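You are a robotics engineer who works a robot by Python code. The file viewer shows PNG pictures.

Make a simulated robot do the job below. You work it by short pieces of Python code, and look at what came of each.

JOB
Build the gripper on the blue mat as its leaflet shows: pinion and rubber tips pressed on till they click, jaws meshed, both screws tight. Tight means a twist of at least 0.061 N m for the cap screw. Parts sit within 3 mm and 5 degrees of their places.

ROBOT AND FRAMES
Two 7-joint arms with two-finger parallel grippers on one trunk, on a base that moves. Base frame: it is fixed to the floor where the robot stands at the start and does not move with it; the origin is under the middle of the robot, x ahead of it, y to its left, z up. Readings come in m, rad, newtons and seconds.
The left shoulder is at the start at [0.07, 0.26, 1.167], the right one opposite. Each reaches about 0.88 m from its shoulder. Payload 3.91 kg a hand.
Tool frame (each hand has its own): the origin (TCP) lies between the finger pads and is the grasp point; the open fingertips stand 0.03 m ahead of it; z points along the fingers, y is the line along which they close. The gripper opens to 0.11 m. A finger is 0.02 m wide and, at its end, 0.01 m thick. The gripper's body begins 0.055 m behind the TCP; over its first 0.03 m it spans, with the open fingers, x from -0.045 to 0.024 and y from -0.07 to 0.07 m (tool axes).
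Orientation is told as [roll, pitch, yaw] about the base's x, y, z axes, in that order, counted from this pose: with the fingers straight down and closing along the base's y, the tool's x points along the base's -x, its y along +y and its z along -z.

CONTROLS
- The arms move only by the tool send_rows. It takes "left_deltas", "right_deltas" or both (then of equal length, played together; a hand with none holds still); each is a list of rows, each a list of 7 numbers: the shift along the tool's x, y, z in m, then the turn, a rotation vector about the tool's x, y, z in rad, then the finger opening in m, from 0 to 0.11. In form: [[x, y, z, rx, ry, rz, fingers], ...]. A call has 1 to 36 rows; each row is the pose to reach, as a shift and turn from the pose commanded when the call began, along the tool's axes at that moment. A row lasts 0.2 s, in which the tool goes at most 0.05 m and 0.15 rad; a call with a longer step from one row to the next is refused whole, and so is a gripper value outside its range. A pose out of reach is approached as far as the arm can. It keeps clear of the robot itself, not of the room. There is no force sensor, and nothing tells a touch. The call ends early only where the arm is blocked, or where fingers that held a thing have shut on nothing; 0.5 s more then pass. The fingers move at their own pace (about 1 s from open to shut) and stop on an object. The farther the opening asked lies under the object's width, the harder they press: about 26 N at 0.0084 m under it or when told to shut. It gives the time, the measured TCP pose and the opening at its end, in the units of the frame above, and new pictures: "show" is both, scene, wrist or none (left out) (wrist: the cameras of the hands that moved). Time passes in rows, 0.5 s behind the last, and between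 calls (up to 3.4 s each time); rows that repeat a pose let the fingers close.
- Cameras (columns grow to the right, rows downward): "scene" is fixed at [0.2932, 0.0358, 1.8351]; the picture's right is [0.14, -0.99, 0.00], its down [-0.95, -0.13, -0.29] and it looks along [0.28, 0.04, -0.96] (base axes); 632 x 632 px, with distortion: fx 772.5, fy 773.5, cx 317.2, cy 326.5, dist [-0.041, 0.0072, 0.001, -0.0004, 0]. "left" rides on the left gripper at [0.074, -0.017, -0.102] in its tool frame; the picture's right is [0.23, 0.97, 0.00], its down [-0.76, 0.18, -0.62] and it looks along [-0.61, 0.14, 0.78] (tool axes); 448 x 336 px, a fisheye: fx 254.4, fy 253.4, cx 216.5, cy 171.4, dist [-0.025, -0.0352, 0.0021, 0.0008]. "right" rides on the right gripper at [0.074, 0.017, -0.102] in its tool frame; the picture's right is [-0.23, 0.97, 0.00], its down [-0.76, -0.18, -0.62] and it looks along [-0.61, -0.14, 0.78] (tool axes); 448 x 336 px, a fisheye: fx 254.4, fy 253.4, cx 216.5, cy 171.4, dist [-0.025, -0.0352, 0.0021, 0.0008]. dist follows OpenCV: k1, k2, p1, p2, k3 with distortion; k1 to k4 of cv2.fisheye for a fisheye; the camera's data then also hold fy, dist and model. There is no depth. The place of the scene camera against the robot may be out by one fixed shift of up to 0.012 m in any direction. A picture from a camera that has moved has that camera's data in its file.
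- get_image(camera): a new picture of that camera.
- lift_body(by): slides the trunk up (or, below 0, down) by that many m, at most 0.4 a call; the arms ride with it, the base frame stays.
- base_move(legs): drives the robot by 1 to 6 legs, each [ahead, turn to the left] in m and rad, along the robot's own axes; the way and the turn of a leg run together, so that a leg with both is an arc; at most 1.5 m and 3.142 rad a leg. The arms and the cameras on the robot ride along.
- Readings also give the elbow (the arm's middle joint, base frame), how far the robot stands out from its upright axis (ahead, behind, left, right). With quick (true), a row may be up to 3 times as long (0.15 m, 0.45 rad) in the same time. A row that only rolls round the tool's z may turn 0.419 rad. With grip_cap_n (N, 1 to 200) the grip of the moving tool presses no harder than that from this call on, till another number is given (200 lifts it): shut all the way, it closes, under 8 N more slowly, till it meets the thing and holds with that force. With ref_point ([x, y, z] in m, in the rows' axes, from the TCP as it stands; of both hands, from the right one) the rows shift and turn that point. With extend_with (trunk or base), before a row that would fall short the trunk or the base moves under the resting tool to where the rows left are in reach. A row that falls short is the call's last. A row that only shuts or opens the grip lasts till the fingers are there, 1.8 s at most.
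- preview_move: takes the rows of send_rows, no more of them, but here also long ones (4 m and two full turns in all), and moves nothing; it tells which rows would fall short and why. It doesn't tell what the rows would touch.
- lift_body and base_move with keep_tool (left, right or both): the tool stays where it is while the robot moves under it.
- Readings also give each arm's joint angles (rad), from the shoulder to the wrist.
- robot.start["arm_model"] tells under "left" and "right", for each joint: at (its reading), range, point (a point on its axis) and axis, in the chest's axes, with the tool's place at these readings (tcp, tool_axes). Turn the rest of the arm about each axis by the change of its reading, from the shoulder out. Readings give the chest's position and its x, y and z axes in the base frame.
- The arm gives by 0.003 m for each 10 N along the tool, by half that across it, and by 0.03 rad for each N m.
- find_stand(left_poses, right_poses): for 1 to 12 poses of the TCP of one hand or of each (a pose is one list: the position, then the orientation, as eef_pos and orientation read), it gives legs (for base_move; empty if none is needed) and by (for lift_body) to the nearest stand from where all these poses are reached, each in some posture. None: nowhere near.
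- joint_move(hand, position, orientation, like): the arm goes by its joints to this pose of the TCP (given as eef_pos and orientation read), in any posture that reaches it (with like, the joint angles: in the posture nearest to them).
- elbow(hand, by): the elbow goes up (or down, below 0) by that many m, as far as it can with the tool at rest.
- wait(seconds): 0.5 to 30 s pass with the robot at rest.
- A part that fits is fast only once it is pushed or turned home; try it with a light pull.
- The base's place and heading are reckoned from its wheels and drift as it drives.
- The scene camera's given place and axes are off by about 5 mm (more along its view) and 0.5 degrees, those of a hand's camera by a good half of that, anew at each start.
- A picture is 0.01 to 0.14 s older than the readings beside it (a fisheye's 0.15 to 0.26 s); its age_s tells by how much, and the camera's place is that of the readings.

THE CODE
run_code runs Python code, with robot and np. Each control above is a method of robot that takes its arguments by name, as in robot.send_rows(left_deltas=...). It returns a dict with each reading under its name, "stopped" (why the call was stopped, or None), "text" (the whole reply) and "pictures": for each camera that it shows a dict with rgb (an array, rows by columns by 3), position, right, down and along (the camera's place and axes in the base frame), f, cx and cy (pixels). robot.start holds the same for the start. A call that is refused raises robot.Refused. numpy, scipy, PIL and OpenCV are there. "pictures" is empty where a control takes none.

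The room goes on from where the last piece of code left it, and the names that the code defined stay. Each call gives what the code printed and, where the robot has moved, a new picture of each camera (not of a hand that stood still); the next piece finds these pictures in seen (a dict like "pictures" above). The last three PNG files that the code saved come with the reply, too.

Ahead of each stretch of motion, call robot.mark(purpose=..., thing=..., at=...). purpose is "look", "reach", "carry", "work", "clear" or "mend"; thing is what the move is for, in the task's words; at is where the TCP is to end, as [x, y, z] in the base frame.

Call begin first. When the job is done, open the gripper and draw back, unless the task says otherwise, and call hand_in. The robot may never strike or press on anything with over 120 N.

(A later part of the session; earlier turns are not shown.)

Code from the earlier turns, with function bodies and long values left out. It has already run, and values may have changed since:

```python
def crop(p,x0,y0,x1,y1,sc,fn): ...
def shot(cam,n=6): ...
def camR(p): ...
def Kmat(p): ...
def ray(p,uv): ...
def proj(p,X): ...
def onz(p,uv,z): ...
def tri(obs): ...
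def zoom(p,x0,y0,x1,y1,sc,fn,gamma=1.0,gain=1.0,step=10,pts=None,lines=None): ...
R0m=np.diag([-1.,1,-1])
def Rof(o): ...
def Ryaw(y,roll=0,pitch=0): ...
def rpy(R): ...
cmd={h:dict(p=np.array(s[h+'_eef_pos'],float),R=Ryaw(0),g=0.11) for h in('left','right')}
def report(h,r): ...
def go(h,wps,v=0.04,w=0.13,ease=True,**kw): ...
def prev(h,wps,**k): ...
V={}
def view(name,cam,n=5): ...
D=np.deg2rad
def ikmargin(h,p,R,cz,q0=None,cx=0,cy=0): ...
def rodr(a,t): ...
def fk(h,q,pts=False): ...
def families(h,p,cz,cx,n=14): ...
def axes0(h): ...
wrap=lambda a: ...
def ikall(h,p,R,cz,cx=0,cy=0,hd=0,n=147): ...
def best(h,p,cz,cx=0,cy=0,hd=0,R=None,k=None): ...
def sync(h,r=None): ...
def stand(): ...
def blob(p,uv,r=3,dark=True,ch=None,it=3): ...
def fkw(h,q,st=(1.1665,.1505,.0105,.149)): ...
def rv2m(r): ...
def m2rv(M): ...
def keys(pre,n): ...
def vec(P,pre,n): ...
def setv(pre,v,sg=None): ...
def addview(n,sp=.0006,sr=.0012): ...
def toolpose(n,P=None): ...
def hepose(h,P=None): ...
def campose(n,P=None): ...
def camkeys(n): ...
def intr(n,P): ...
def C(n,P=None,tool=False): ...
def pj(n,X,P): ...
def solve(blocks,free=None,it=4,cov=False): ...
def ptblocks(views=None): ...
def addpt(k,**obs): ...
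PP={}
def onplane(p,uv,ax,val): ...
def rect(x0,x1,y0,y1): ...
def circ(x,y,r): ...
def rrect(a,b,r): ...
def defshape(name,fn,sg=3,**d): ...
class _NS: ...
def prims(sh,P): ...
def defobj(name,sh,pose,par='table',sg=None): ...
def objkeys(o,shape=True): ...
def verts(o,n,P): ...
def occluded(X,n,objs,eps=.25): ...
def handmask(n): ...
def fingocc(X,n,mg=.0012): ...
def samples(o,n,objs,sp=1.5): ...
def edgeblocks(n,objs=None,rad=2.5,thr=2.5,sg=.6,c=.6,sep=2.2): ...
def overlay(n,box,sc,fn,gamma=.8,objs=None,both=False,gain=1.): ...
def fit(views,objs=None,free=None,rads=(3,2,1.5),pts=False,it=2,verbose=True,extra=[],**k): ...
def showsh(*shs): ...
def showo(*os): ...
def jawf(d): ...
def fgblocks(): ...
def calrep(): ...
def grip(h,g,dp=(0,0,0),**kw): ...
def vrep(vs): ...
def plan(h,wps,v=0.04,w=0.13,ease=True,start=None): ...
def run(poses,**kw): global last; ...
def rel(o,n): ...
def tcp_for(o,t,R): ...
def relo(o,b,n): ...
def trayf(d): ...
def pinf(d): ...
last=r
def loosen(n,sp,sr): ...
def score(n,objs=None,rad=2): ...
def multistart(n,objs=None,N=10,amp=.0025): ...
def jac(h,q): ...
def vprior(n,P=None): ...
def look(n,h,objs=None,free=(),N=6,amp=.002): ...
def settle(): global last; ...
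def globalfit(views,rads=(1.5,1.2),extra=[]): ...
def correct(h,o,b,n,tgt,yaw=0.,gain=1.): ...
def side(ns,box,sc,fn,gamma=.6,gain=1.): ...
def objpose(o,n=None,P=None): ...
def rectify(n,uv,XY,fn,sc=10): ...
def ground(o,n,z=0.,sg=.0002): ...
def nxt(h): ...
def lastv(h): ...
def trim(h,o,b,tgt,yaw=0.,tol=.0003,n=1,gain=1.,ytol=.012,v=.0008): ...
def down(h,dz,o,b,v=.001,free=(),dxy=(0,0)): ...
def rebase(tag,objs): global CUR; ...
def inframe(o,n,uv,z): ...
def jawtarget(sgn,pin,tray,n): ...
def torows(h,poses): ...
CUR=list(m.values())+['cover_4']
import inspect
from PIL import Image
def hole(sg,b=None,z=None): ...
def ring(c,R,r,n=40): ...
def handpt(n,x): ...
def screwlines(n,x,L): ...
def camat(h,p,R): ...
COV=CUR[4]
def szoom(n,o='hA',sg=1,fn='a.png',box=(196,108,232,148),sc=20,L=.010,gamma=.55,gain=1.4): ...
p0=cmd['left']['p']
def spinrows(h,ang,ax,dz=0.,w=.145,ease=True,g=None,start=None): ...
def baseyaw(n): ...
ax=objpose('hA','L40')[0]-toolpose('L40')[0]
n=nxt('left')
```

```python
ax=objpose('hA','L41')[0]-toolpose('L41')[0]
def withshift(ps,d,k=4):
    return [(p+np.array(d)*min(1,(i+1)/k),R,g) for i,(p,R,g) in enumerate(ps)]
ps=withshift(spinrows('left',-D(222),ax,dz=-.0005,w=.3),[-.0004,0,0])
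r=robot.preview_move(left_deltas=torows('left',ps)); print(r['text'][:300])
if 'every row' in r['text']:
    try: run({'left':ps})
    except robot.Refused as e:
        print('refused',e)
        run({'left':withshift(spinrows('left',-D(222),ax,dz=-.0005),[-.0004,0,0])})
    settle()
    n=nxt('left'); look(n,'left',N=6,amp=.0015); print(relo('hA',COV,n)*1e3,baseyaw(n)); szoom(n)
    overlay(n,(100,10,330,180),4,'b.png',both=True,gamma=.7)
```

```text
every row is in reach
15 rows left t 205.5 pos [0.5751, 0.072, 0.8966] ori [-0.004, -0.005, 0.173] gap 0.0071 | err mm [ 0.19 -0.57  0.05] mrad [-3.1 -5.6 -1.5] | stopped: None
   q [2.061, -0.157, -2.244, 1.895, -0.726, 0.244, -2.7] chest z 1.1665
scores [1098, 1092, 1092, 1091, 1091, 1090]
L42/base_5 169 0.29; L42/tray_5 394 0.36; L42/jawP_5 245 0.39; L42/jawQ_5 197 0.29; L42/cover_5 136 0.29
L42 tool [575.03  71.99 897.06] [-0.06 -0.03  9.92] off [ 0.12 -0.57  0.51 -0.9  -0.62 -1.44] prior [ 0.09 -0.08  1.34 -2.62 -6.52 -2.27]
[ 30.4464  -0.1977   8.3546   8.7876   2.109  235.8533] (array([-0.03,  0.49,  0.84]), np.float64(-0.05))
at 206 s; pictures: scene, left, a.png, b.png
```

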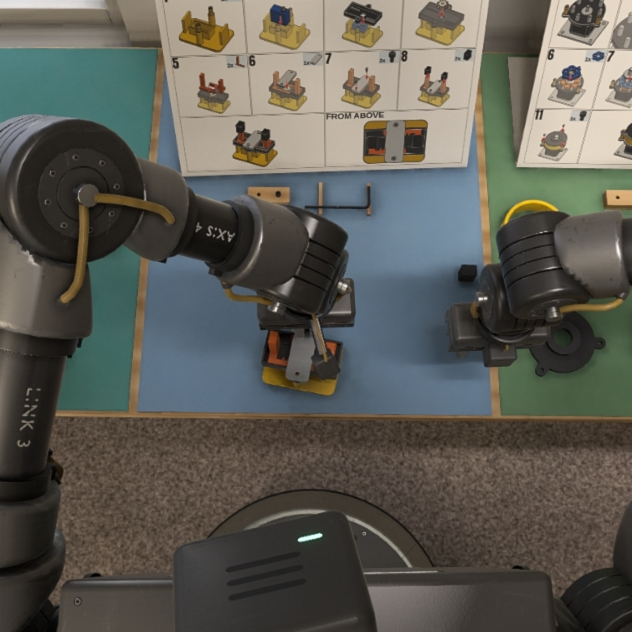

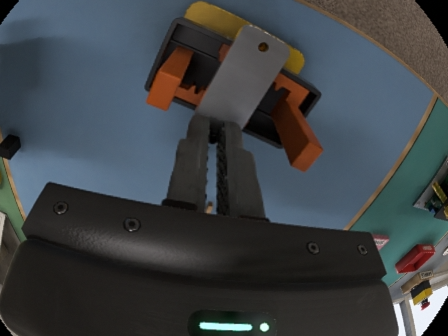

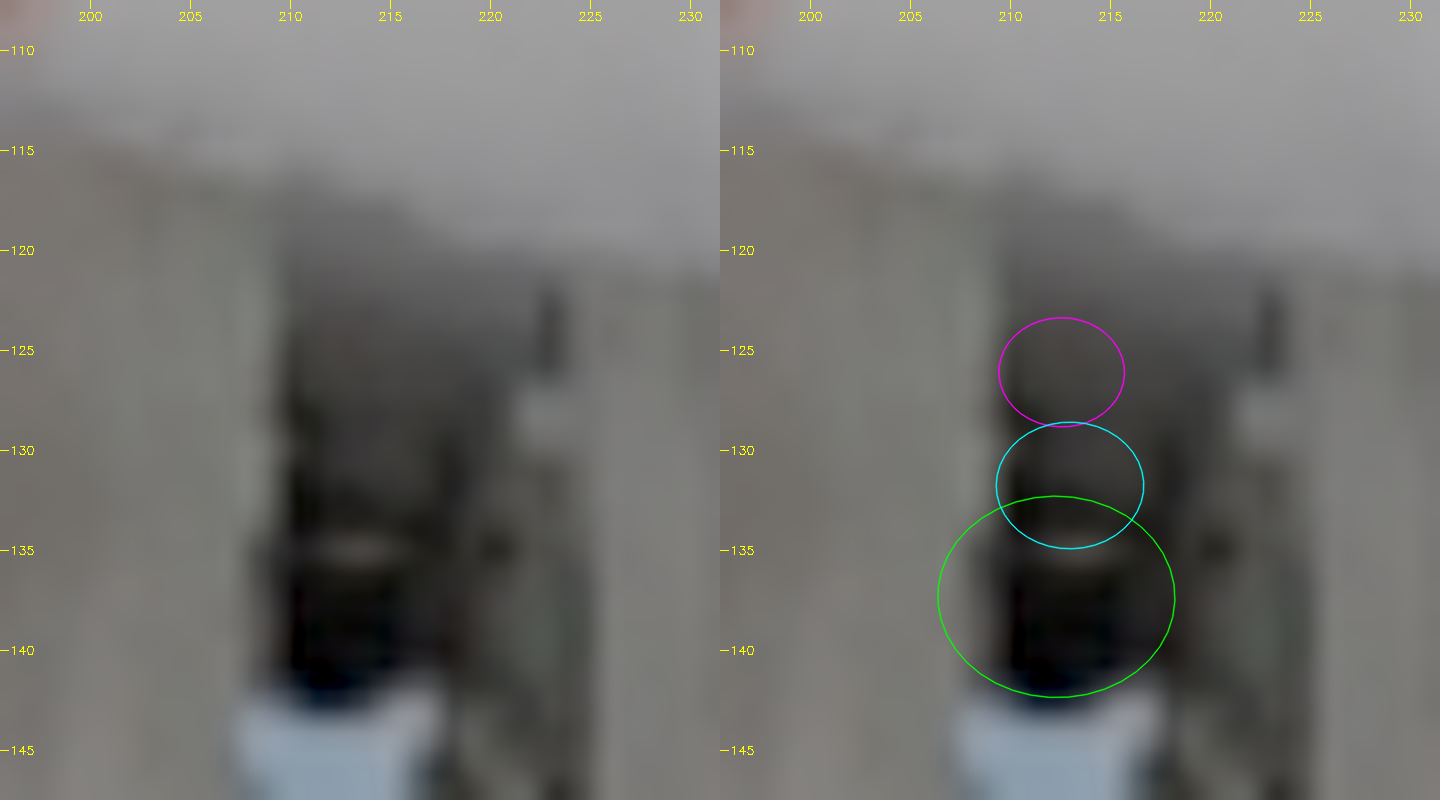

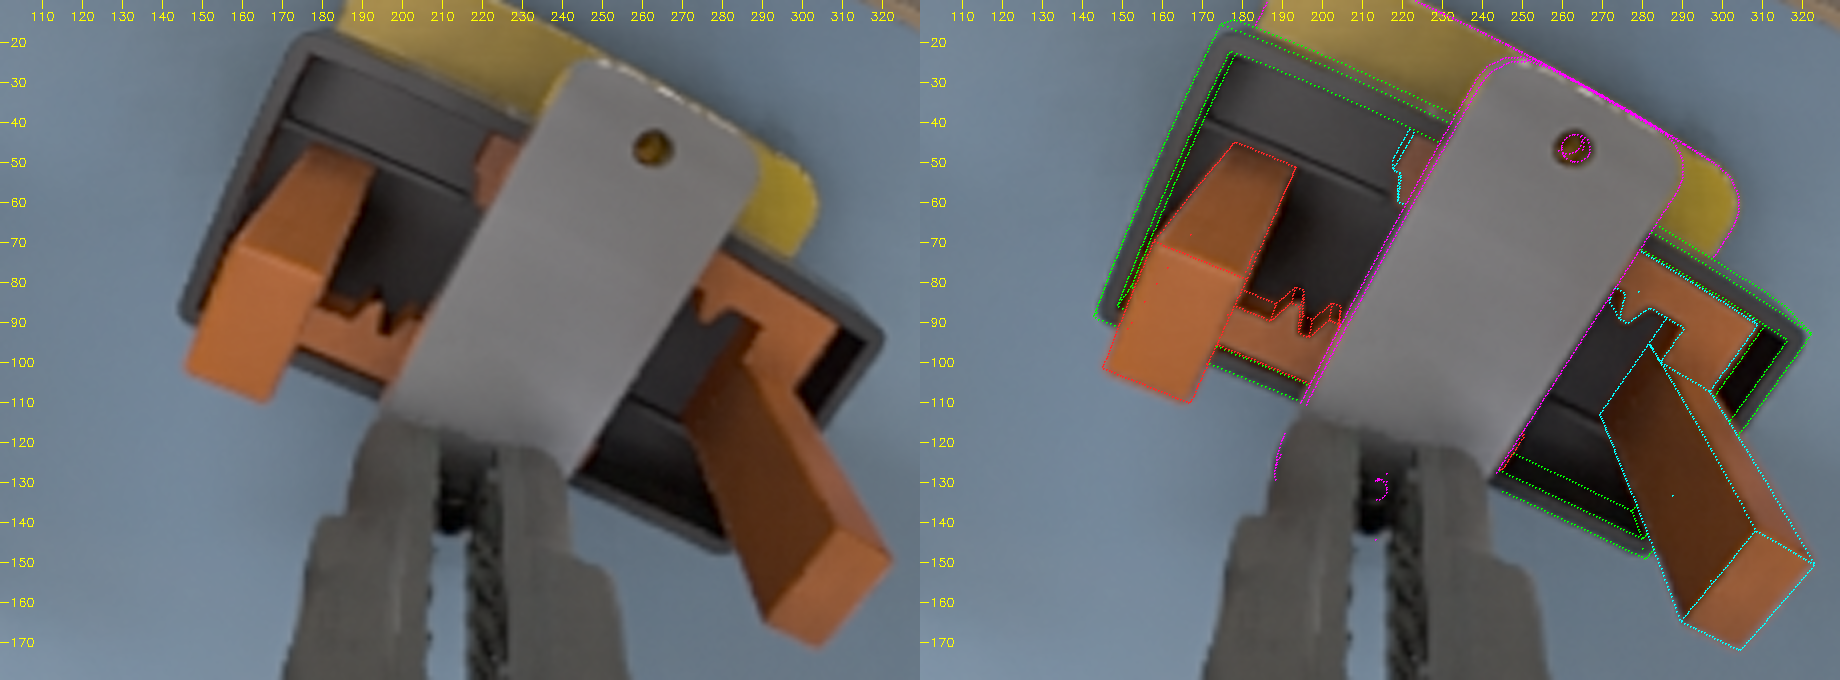

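```python
def rewind(h,sg,ang,n,dz=.0008,g=.014,w=.4):
    c=cmd[h]; d=hole(sg)-toolpose(n)[0]; d[2]=dz
    st=dict(p=c['p'],R=c['R'],g=g)
    ps=[(c['p'],c['R'],g)]+withshift(spinrows(h,ang,(0,0),w=w,start=st),d,k=4)
    run({h:ps}); settle(); n=nxt(h); look(n,h,N=6,amp=.0015); a,B=toolpose(n); B=B@R0m
    print('hole in hand',np.round(B.T@(hole(sg)-a)*1e3,2),baseyaw(n)); return n
def hzoom(n,sg,hs=(0,.002,.004),fn='a.png',box=(196,112,232,152),sc=20,gamma=.55,gain=1.4):
    c=C(n); c['f32']=V[n]['f32']; Rc=objpose(COV)[1]; cols=[(0,255,0),(255,0,255),(0,255,255)]
    ls=[(ring(hole(sg)+[0,0,.004+z],Rc,.0035),cols[i]) for i,z in enumerate(hs)]
    zoom(c,*box,sc,fn,gamma=gamma,gain=gain,step=5); a=np.array(Image.open(fn))
    zoom(c,*box,sc,fn,gamma=gamma,gain=gain,step=5,lines=ls); Image.fromarray(np.hstack([a,np.array(Image.open(fn))])).save(fn)
n=rewind('left',1,D(312),'L42'); hzoom(n,1)
```

```text
17 rows left t 210.1 pos [0.5755, 0.0715, 0.8972] ori [0.002, -0.002, -0.66] gap 0.0144 | err mm [-0.81 -1.55 -0.15] mrad [ 0.3 -2.8  3.2] | stopped: None
   q [1.81, -0.033, -1.904, 1.843, -1.182, 0.138, 2.625] chest z 1.1667
scores [1110, 1109, 729, 656, 464, 435]
L43/base_5 147 0.35; L43/tray_5 399 0.27; L43/jawP_5 216 0.29; L43/jawQ_5 254 0.40; L43/cover_5 146 0.33
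L43 tool [576.44  71.93 896.57] [  0.08   0.09 -37.83] off [ 0.14 -1.12 -0.79  2.14  0.39  2.91] prior [-0.51 -1.19 -0.3   1.26 -3.65  2.97]
hole in hand [ -0.29   0.37 -33.6 ] (array([-0.65, -0.08,  0.49]), np.float64(0.0))
at 211 s; pictures: scene, left, a.png
```

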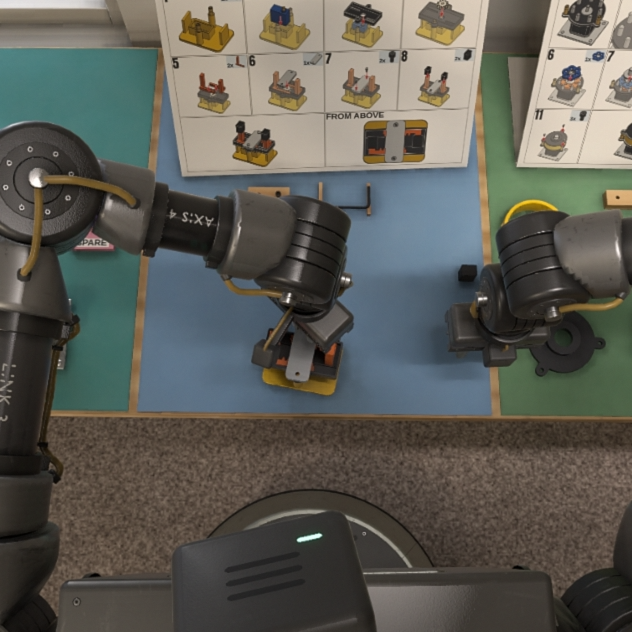

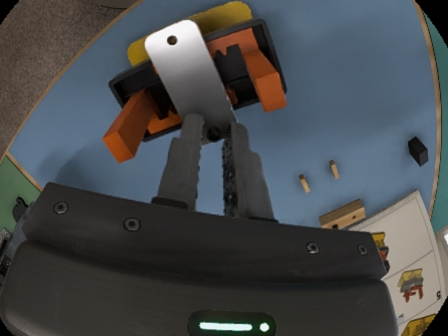

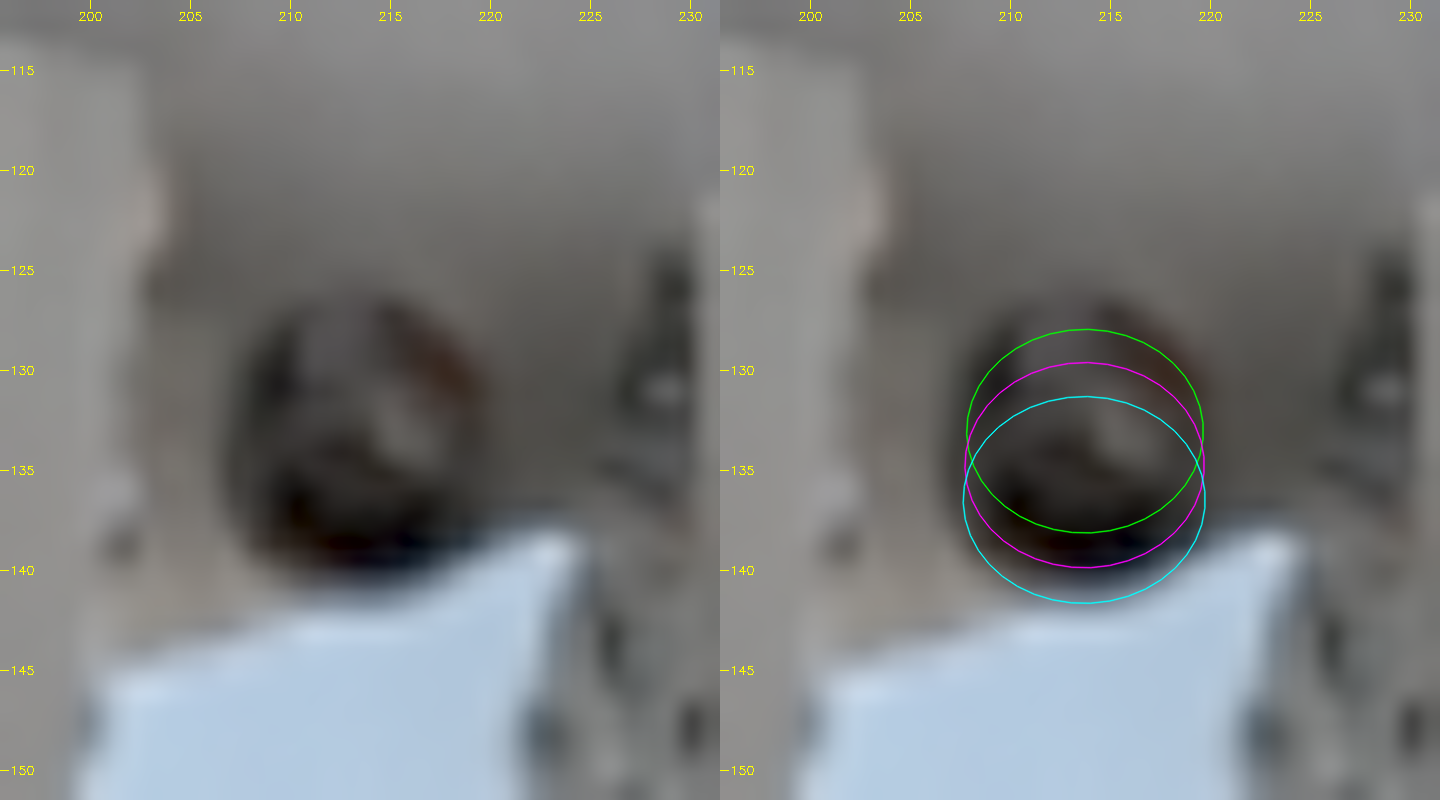

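```python
def stroke(h,sg,ang,dz=-.001,w=.36,close=True,dxy=(0,0),ax=(0,0)):
    c=cmd[h]; st=dict(p=c['p'],R=c['R'],g=0.)
    ps=([(c['p'],c['R'],0.)] if close else [])+withshift(spinrows(h,-ang,ax,dz=dz,w=w,start=st),[dxy[0],dxy[1],0])
    run({h:ps}); settle(); n=nxt(h); look(n,h,N=6,amp=.0015); a,B=toolpose(n); B=B@R0m
    print('hole in hand',np.round(B.T@(hole(sg)-a)*1e3,2),baseyaw(n)); return n
n=stroke('left',1,D(312),dz=-.0012)
overlay(n,(100,10,330,180),4,'b.png',both=True,gamma=.7); hzoom(n,1)
```

```text
19 rows left t 215.0 pos [0.5763, 0.0745, 0.8961] ori [0.0, 0.001, 0.173] gap 0.0069 | err mm [-0.01  1.45 -0.05] mrad [-0.2  1.  -1.5] | stopped: None
   q [2.046, -0.148, -2.234, 1.881, -0.747, 0.251, -2.716] chest z 1.1661
scores [935, 930, 920, 919, 873, 627]
L44/base_5 105 0.21; L44/tray_5 340 0.38; L44/jawP_5 212 0.40; L44/jawQ_5 199 0.27; L44/cover_5 119 0.33
L44 tool [576.45  72.39 896.08] [0.03 0.24 9.52] off [ 0.14 -0.66 -0.07 -0.16  4.22 -8.39] prior [ 0.63  0.91  0.2  -0.77  0.69  0.12]
hole in hand [  0.13   0.07 -33.11] (array([0.49, 1.57, 0.28]), np.float64(0.49))
at 216 s; pictures: scene, left, b.png, a.png
```

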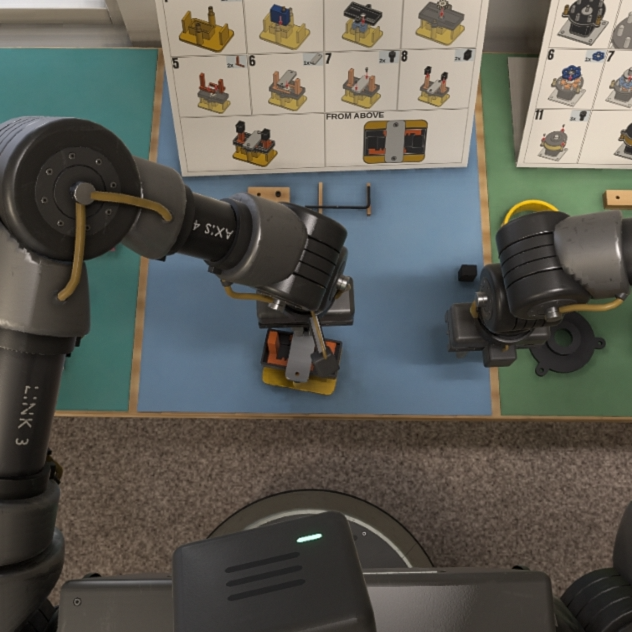

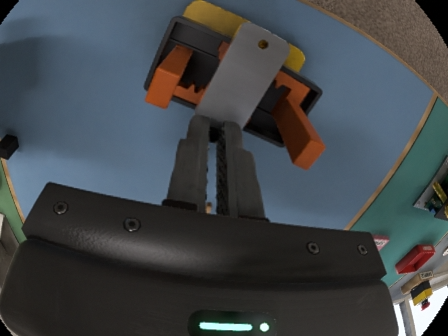

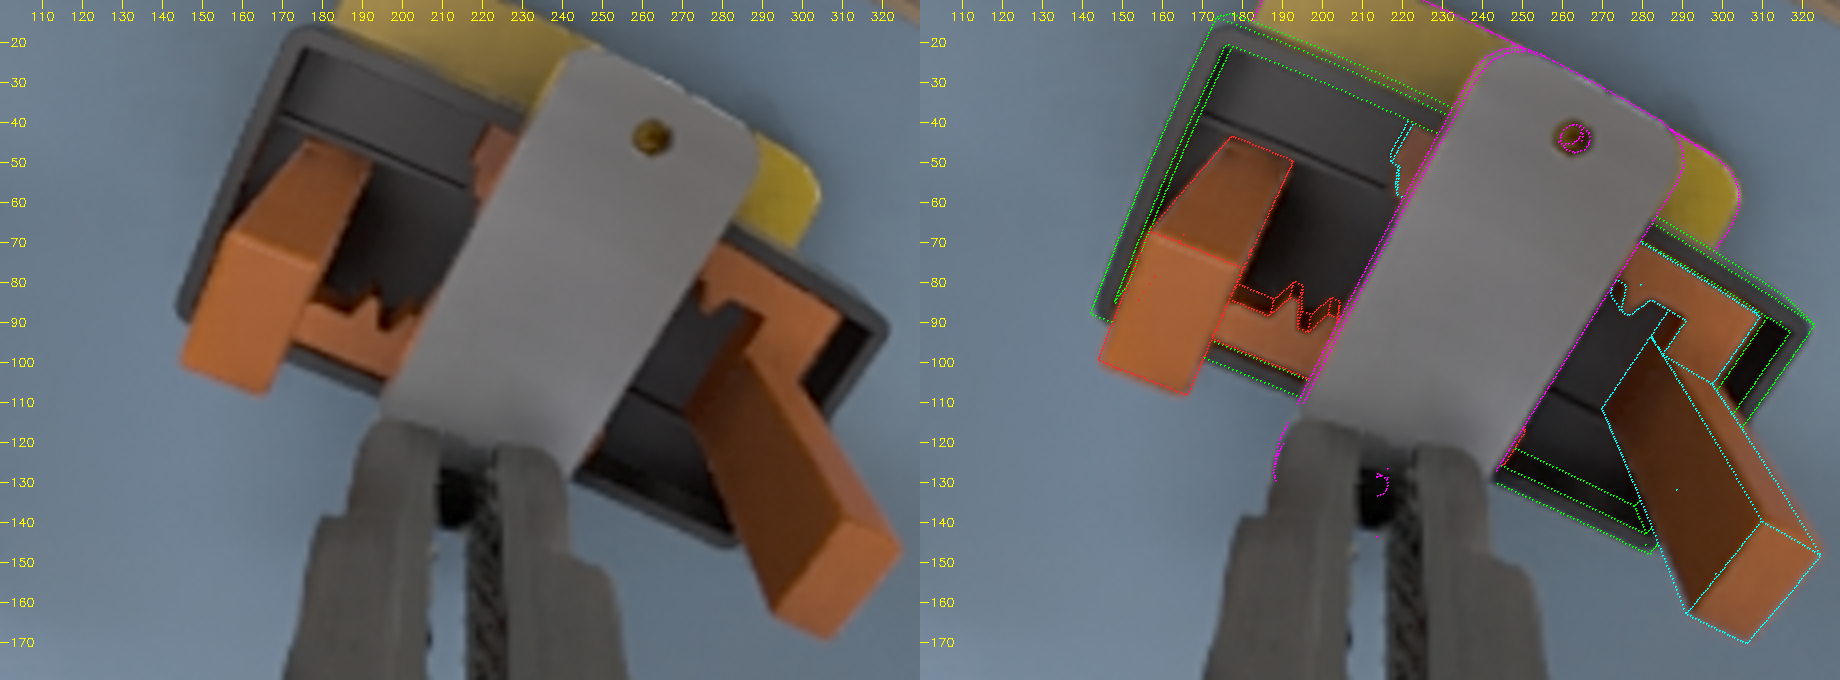

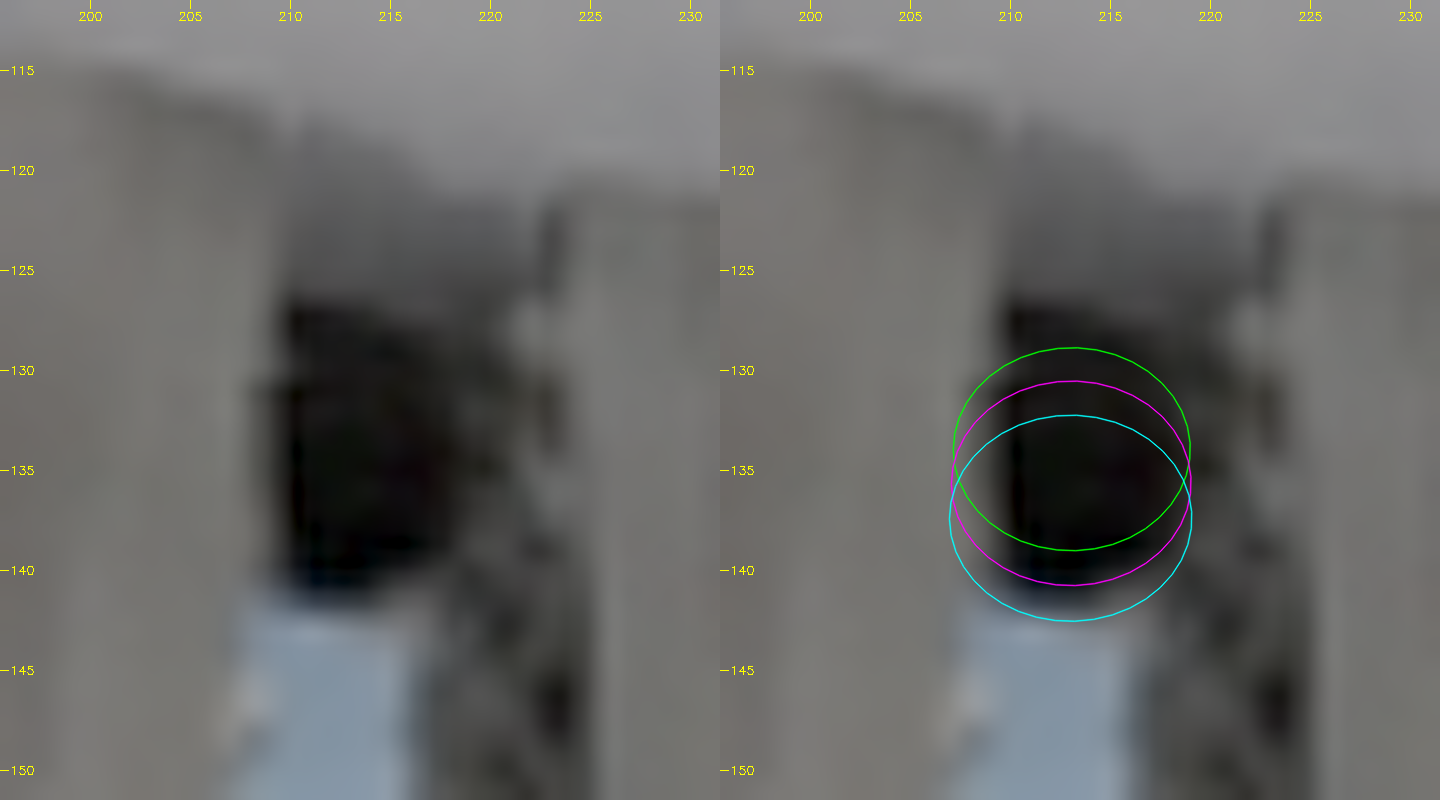

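```python
BI=np.array([.0007,.0015,0])
def rewind(h,sg,ang,n,dz=.0004,g=.014,w=.4):
    c=cmd[h]; d=hole(sg)-toolpose(n)[0]+BI; d[2]=dz
    st=dict(p=c['p'],R=c['R'],g=g)
    ps=[(c['p'],c['R'],g)]+withshift(spinrows(h,ang,(0,0),w=w,start=st),d,k=5)
    run({h:ps}); settle(); n=nxt(h); look(n,h,N=6,amp=.0015); a,B=toolpose(n); B=B@R0m
    print('hole in hand',np.round(B.T@(hole(sg)-a)*1e3,2),baseyaw(n)); return n
n=rewind('left',1,D(312),'L44'); hzoom(n,1)
```

```text
17 rows left t 219.5 pos [0.5779, 0.0741, 0.8958] ori [0.004, -0.001, -0.661] gap 0.0138 | err mm [ 0.91 -0.54 -0.75] mrad [ 2.5 -3.2  2.2] | stopped: None
   q [1.799, -0.026, -1.897, 1.836, -1.194, 0.134, 2.611] chest z 1.1673
scores [1026, 1017, 984, 981, 981, 455]
L45/base_5 101 0.10; L45/tray_5 371 0.43; L45/jawP_5 221 0.32; L45/jawQ_5 268 0.37; L45/cover_5 149 0.35
L45 tool [578.    73.93 895.24] [  0.24   0.05 -38.28] off [ 1.02 -0.71 -1.31  3.73 -1.91 -4.96] prior [ 1.06  0.15 -1.1   1.47 -0.86  1.66]
hole in hand [ -0.31  -2.25 -32.26] (array([0.04, 0.86, 0.2 ]), np.float64(0.38))
at 220 s; pictures: scene, left, a.png
```

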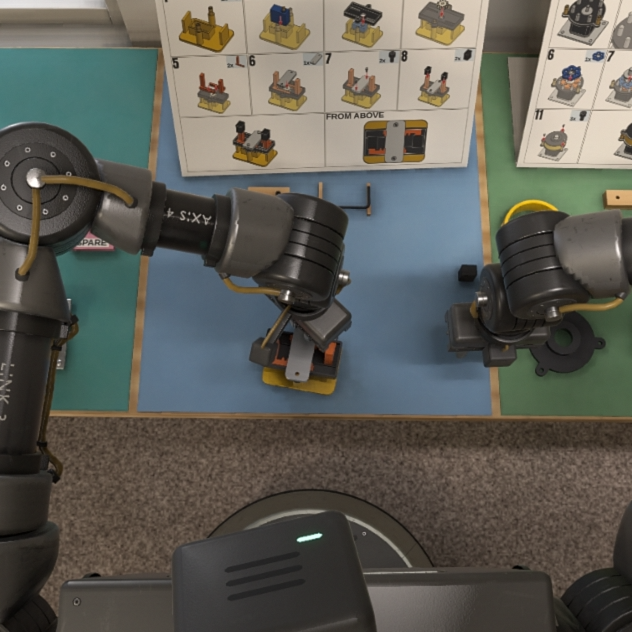

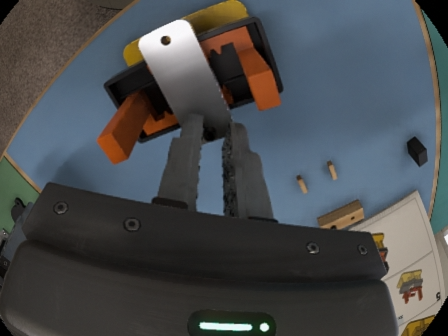

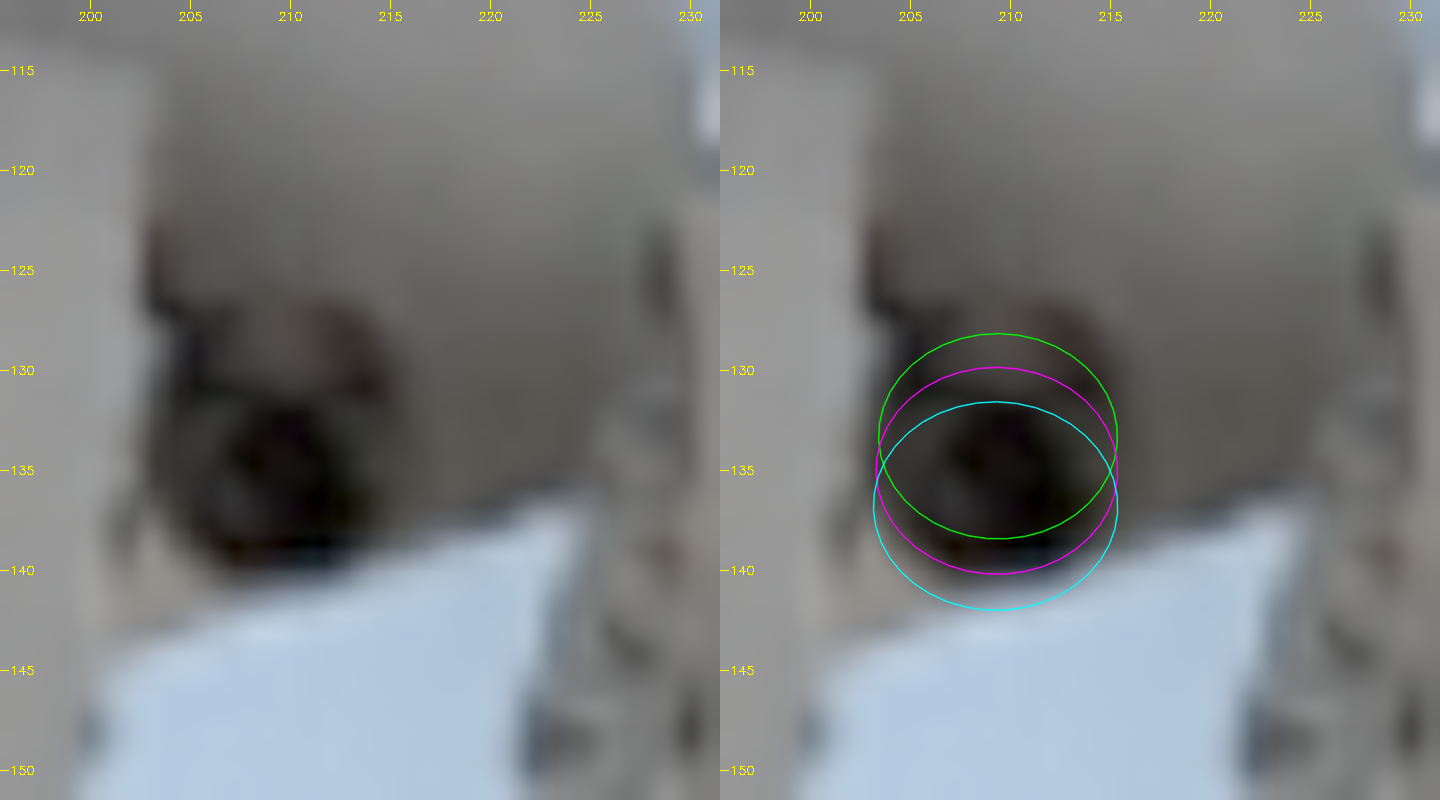

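```python
BI=np.array([0,0,0.])
def stroke(h,sg,ang,n,zh=-.033,dz=-.0012,w=.36,close=True,ax=(0,0)):
    c=cmd[h]; d=hole(sg)-toolpose(n)[0]; d[2]-=zh
    if not close: d[:]=0
    st=dict(p=c['p']+d,R=c['R'],g=0.); ps=[]
    if np.linalg.norm(d)>.0006: ps.append((st['p'],c['R'],c['g']))
    else: st['p']=c['p']
    if close: ps.append((st['p'],c['R'],0.))
    ps+=spinrows(h,-ang,ax,dz=dz,w=w,start=st)
    run({h:ps}); settle(); n=nxt(h); look(n,h,N=6,amp=.0015); a,B=toolpose(n); B=B@R0m
    print('hole in hand',np.round(B.T@(hole(sg)-a)*1e3,2),baseyaw(n)); return n
n=stroke('left',1,D(312),'L45')
overlay(n,(100,10,330,180),4,'b.png',both=True,gamma=.7)
if score(n,CUR)>700 and abs(baseyaw(n)[1])<2:
    n=rewind('left',1,D(312),n,dz=.0012); hzoom(n,1)
```

```text
20 rows left t 224.8 pos [0.5761, 0.0731, 0.8957] ori [-0.004, 0.002, 0.171] gap 0.007 | err mm [ 0.69 -0.09 -0.38] mrad [-4.3  1.3 -3.5] | stopped: None
   q [2.032, -0.14, -2.217, 1.885, -0.77, 0.241, -2.719] chest z 1.1664
scores [995, 993, 988, 842, 744, 654]
L46/base_5 117 0.25; L46/tray_5 368 0.39; L46/jawP_5 242 0.43; L46/jawQ_5 199 0.31; L46/cover_5 141 0.24
L46 tool [575.6   72.04 895.38] [-0.07  0.16 10.32] off [ 0.19 -1.15 -0.7  -1.72  2.56  5.56] prior [ 0.26  0.55 -0.24 -2.18  0.48  1.36]
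hole in hand [  0.98   0.32 -32.41] (array([0.07, 1.7 , 0.46]), np.float64(-0.24))
17 rows left t 229.2 pos [0.576, 0.0734, 0.8975] ori [0.005, 0.001, -0.662] gap 0.0139 | err mm [-0.24 -0.23  0.22] mrad [ 4.6 -2.3  1.2] | stopped: None
   q [1.785, -0.023, -1.868, 1.838, -1.229, 0.126, 2.609] chest z 1.166
scores [1060, 1060, 1051, 878, 526, 394]
L47/base_5 117 0.21; L47/tray_5 397 0.29; L47/jawP_5 207 0.32; L47/jawQ_5 251 0.40; L47/cover_5 149 0.41
L47 tool [576.85  72.81 896.45] [  0.23   0.12 -37.69] off [ 0.61 -0.82 -0.82  4.38 -0.78  5.46] prior [-0.32  0.27 -0.26  4.74 -2.3  -2.15]
hole in hand [ -0.06  -0.65 -33.48] (array([-0.93,  1.09,  0.57]), np.float64(-0.44))
at 230 s; pictures: scene, b.png, a.png
```

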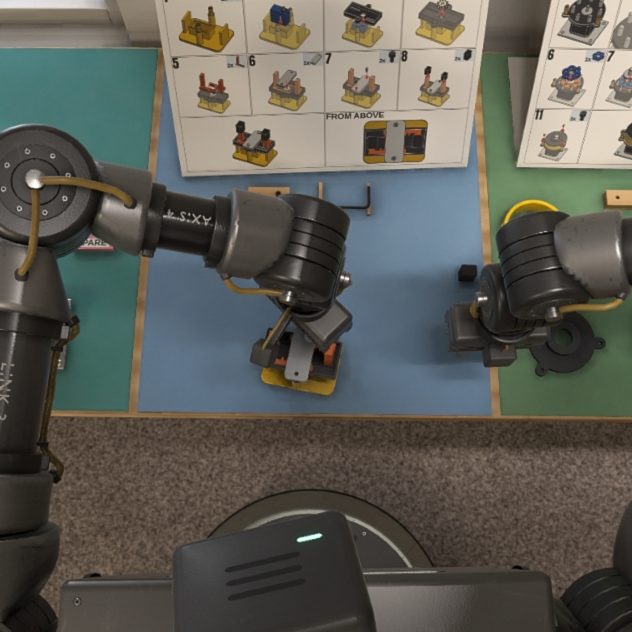

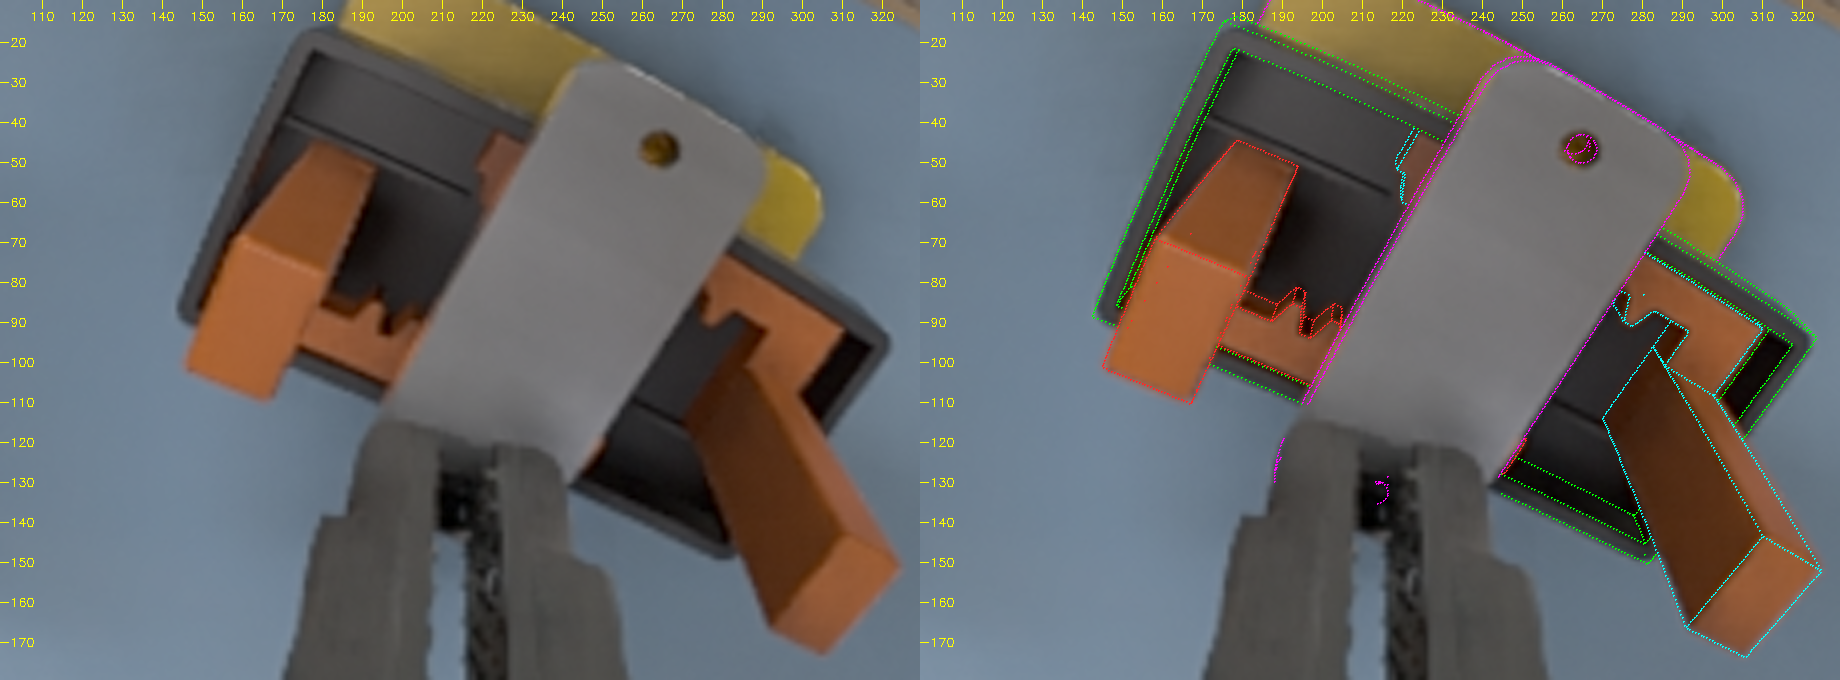

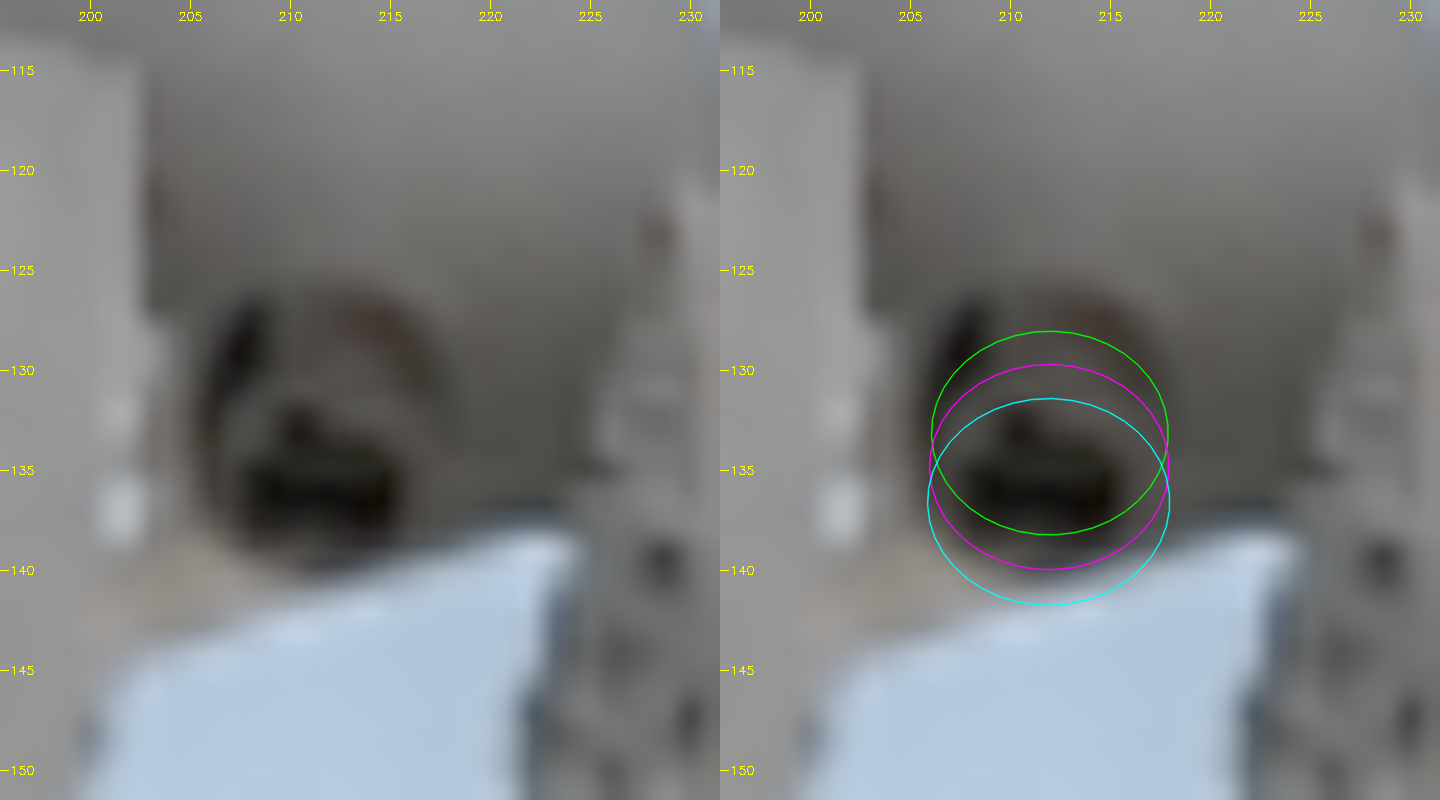

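```python
showsh('tray'); showsh('base'); showsh('jaw')
tb,Rb=objpose(CUR[0]); U=Rb[:,0]; Vv=Rb[:,1]
def holdpose(beta,u=.031,z=.045):
    zt=-U*np.cos(beta)-np.array([0,0,1])*np.sin(beta); xt=U*np.sin(beta)-np.array([0,0,1])*np.cos(beta)
    R=np.c_[xt,np.cross(zt,xt),zt]; tip=tb+U*u+[0,0,z]; return tip-zt*.031,R
print([j['range'] for j in robot.start['arm_model']['right']['joints']] if 'joints' in robot.start['arm_model']['right'] else robot.start['arm_model']['right'].keys())
for b in(25,30,35):
    p,R=holdpose(D(b)); print(b,p,np.round(ikall('right',p,R,*stand()),2)[:6])
    ps=plan('right',[(p-R[:,2]*.06,R,.07),(p,R,None)])
    r=robot.preview_move(right_deltas=torows('right',ps)); print(len(ps),r['text'][:500])
```

```text
tray {'a': 49.83, 'b': 24.53, 'ia': 46.95, 'ib': 21.39, 'h': 13.51, 't': 4.25, 'hr': 7.04, 'p': 30.01, 'er': 7.96, 'eh': 4.62, 'ez': 13.59}
base {'a': 50.04, 'b': 37.89, 'r': 10.11, 't': 4.39, 'wx': 43.46, 'wt': 2.42, 'wy': 15.86, 'wh': 41.47, 'py': 30.05, 'pr': 5.86, 'ph': 41.54, 'qr': 4.32, 'hr': 1.99, 'qh': 58.08, 'kx': -10.13, 'ka': 20.73, 'kb': 10.5, 'kt': 2.52, 'kh': 25.08}
jaw {'a': 4.98, 'b': 7.5, 'h': 56.77, 't': 7.91, 'y0': 21.22, 'yr': 14.24, 'yt': 10.27, 'L': 55.21, 't0': 13.9, 'pt': 6.28, 'wr': 2.29, 'wt': 0.74}
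dict_keys(['at', 'range', 'point', 'axis', 'slides', 'tcp', 'tool_axes'])
25 [0.5433 0.0155 0.8584] [[ 1.59 -0.52  3.02  2.21 -1.46 -2.39 -2.02 -0.46  0.  ]
 [-1.55 -2.62 -0.12  2.21 -1.46 -2.39 -2.02 -2.22  1.  ]
 [ 0.22  0.29 -0.18  2.21 -1.46 -0.3   0.92  0.01  0.  ]
 [-2.92  2.85  2.96  2.21 -1.46 -0.3   0.92 -1.77  1.  ]
 [ 1.59 -0.54  3.01  2.21 -1.44 -2.38 -2.02 -0.44  0.  ]
 [-1.56 -2.6  -0.13  2.21 -1.44 -2.38 -2.02 -2.2   1.  ]]
21 every row is in reach
30 [0.5434 0.0167 0.8608] [[ 1.61 -0.61  2.96  2.24 -1.46 -2.33 -1.95 -0.4   0.  ]
 [-1.53 -2.53 -0.18  2.24 -1.46 -2.33 -1.95 -2.13  1.  ]
 [ 0.31  0.35 -0.29  2.24 -1.46 -0.36  1.05  0.01  0.  ]
 [-2.83  2.79  2.85  2.24 -1.46 -0.36  1.05 -1.68  1.  ]
 [ 1.61 -0.62  2.95  2.24 -1.44 -2.33 -1.95 -0.38  0.  ]
 [-1.53 -2.52 -0.2   2.24 -1.44 -2.33 -1.95 -2.12  1.  ]]
21 every row is in reach
35 [0.5435 0.0182 0.8631] [[ 1.62 -0.71  2.88  2.27 -1.46 -2.29 -1.86 -0.32  0.  ]
 [-1.52 -2.44 -0.26  2.27 -1.46 -2.29 -1.86 -2.03  1.  ]
 [ 0.42  0.4  -0.43  2.27 -1.46 -0.4   1.19  0.01  0.  ]
 [-2.72  2.74  2.72  2.27 -1.46 -0.4   1.19 -1.57  1.  ]
 [ 1.62 -0.72  2.87  2.27 -1.44 -2.28 -1.86 -0.32  0.  ]
 [-1.53 -2.42 -0.28  2.27 -1.44 -2.28 -1.86 -2.02  1.  ]]
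20 every row is in reach
at 230 s; pictures: scene
```

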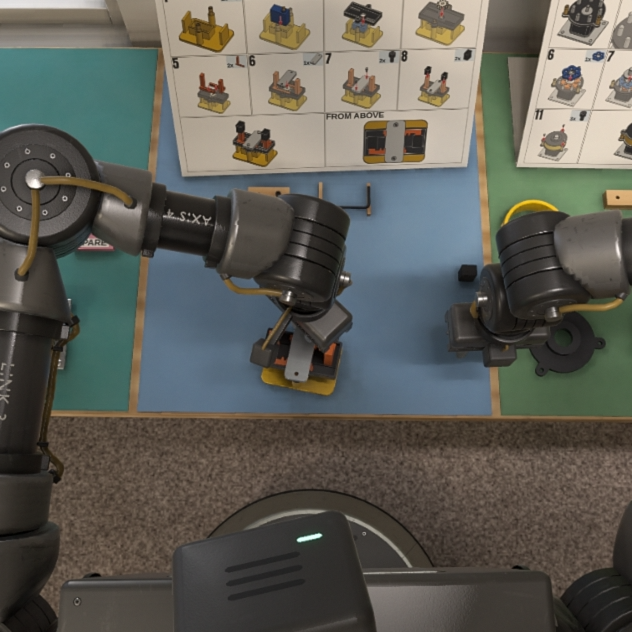

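```python
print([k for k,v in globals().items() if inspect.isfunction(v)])
am=robot.start['arm_model']['right']; print(np.round(am['range'],2).tolist())
def fkall(h,q):
    am=robot.start['arm_model'][h]; M=np.eye(3); t=np.zeros(3); pts=[]; axs=[]
    for i in range(7):
        p=M@np.array(am['point'][i])+t; a=M@np.array(am['axis'][i]); pts.append(p); axs.append(a)
        Q=rodr(a,q[i]-am['at'][i]); M=Q@M; t=Q@(t-p)+p
    pts.append(M@np.array(am['tcp'])+t); A=np.array(last['chest axes']).T; c=np.array(last['chest position'])
    return np.array(pts)@A.T+c, np.array(axs)@A.T, A@M@np.array(am['tool_axes']).T
P_,A_,R_=fkall('right',last['right_joint angles']); print(P_, np.round(R_-cmd['right']['R'],2))
def simik(h,ps,q=None):
    q=np.array(last[h+'_joint angles'] if q is None else q,float); rg=np.array(robot.start['arm_model'][h]['range']); out=[]
    for p,R,g in ps:
        for it in range(60):
            P_,A_,R_=fkall(h,q); e=np.r_[p-P_[7],m2rv(R@R_.T)]
            J=np.array([np.r_[np.cross(A_[i],P_[7]-P_[i]),A_[i]] for i in range(7)]).T
            W=np.ones(7)
            for k in range(3):
                dq=W*(J.T@np.linalg.solve((J*W)@J.T+1e-5*np.eye(6),e))*.5
                bad=((q+dq<rg[:,0]+.03)&(dq<0))|((q+dq>rg[:,1]-.03)&(dq>0))
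                if not bad.any(): break
                W[bad]=0
            q=q+dq
        out.append((q.copy(),fkall(h,q)[0],np.linalg.norm(e)))
    return out
p,R=holdpose(D(30),.034,.046)
ps=plan('right',[(p+U*.06+[0,0,.02],R,.066),(p+U*.03,R,None)])
for q,P_,e in simik('right',ps)[::2]: print(np.round(q,2),'elbow',np.round(P_[3],2),'wrist',np.round(P_[5],2),round(e,4))
o=ikall('right',p,R,*stand()); o=o[o[:,7]>0]
for q in o[::max(1,len(o)//12)]: print(np.round(q,2),np.round(fkall('right',q)[0][3],2))
```

```text
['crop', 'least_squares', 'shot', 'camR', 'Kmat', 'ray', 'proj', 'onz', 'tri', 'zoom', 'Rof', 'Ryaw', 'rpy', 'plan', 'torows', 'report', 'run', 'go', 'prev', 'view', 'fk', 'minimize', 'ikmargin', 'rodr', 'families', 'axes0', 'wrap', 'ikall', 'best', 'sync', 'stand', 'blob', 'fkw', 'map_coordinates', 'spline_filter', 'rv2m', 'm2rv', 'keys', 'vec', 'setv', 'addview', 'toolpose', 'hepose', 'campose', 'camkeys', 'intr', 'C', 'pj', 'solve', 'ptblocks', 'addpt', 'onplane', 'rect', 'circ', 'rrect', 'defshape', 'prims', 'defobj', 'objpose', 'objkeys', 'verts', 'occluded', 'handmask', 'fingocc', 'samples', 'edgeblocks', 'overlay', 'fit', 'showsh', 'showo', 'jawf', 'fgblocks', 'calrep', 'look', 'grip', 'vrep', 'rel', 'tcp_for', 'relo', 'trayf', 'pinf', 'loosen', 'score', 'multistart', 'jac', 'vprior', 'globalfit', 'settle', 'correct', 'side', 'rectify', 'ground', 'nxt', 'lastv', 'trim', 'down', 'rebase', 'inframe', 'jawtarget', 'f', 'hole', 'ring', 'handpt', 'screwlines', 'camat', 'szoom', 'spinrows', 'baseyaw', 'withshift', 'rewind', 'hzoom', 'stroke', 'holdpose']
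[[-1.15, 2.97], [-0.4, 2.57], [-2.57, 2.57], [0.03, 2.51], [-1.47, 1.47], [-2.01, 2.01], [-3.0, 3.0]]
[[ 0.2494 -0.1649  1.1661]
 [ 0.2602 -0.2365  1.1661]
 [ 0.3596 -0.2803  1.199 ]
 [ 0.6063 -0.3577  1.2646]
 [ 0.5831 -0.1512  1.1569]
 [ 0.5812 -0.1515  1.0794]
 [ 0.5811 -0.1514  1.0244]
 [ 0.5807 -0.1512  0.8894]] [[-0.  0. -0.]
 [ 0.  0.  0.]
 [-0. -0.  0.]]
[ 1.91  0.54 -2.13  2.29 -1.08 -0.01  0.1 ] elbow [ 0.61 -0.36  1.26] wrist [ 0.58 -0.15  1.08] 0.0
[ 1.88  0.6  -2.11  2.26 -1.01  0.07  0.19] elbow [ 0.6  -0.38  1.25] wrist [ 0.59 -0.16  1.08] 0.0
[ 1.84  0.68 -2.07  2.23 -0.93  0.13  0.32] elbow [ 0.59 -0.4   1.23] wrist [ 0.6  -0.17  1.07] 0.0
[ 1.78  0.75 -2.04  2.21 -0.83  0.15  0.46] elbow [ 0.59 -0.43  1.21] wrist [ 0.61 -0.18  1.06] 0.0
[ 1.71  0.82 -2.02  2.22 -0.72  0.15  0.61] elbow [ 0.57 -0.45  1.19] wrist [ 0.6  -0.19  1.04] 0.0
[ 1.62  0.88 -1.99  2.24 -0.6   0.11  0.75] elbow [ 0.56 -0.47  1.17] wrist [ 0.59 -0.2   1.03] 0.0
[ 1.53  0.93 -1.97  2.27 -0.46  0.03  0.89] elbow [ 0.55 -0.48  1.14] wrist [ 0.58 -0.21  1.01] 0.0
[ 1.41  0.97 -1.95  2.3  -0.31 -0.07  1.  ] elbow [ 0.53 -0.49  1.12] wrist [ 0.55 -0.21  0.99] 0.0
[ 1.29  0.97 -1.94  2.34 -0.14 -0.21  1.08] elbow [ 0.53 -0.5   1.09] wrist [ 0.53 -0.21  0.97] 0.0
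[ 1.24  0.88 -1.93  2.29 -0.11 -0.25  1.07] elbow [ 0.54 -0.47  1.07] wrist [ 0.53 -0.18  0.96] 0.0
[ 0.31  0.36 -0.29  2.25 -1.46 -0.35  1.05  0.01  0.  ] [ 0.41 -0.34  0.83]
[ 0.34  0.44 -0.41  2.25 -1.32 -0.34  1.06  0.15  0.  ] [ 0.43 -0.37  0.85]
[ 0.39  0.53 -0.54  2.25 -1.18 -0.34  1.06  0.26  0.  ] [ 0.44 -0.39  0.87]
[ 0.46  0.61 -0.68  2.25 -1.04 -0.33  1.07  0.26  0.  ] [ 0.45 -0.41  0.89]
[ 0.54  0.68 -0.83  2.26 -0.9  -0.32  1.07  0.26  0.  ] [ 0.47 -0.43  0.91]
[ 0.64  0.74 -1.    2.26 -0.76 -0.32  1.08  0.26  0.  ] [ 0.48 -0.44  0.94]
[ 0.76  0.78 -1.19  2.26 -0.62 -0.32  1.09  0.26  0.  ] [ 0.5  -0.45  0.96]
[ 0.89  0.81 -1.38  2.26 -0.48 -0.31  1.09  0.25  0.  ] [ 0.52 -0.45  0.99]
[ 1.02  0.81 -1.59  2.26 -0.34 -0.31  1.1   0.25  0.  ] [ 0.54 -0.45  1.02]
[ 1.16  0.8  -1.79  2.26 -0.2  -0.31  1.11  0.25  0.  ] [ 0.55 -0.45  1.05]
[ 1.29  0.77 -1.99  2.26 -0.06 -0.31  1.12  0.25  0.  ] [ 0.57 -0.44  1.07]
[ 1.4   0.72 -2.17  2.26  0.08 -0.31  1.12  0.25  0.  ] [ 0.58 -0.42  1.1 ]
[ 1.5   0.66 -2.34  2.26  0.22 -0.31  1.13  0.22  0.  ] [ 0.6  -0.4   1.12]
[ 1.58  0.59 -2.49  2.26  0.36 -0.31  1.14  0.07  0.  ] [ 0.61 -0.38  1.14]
at 230 s; pictures: none, as the robot has not moved
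```

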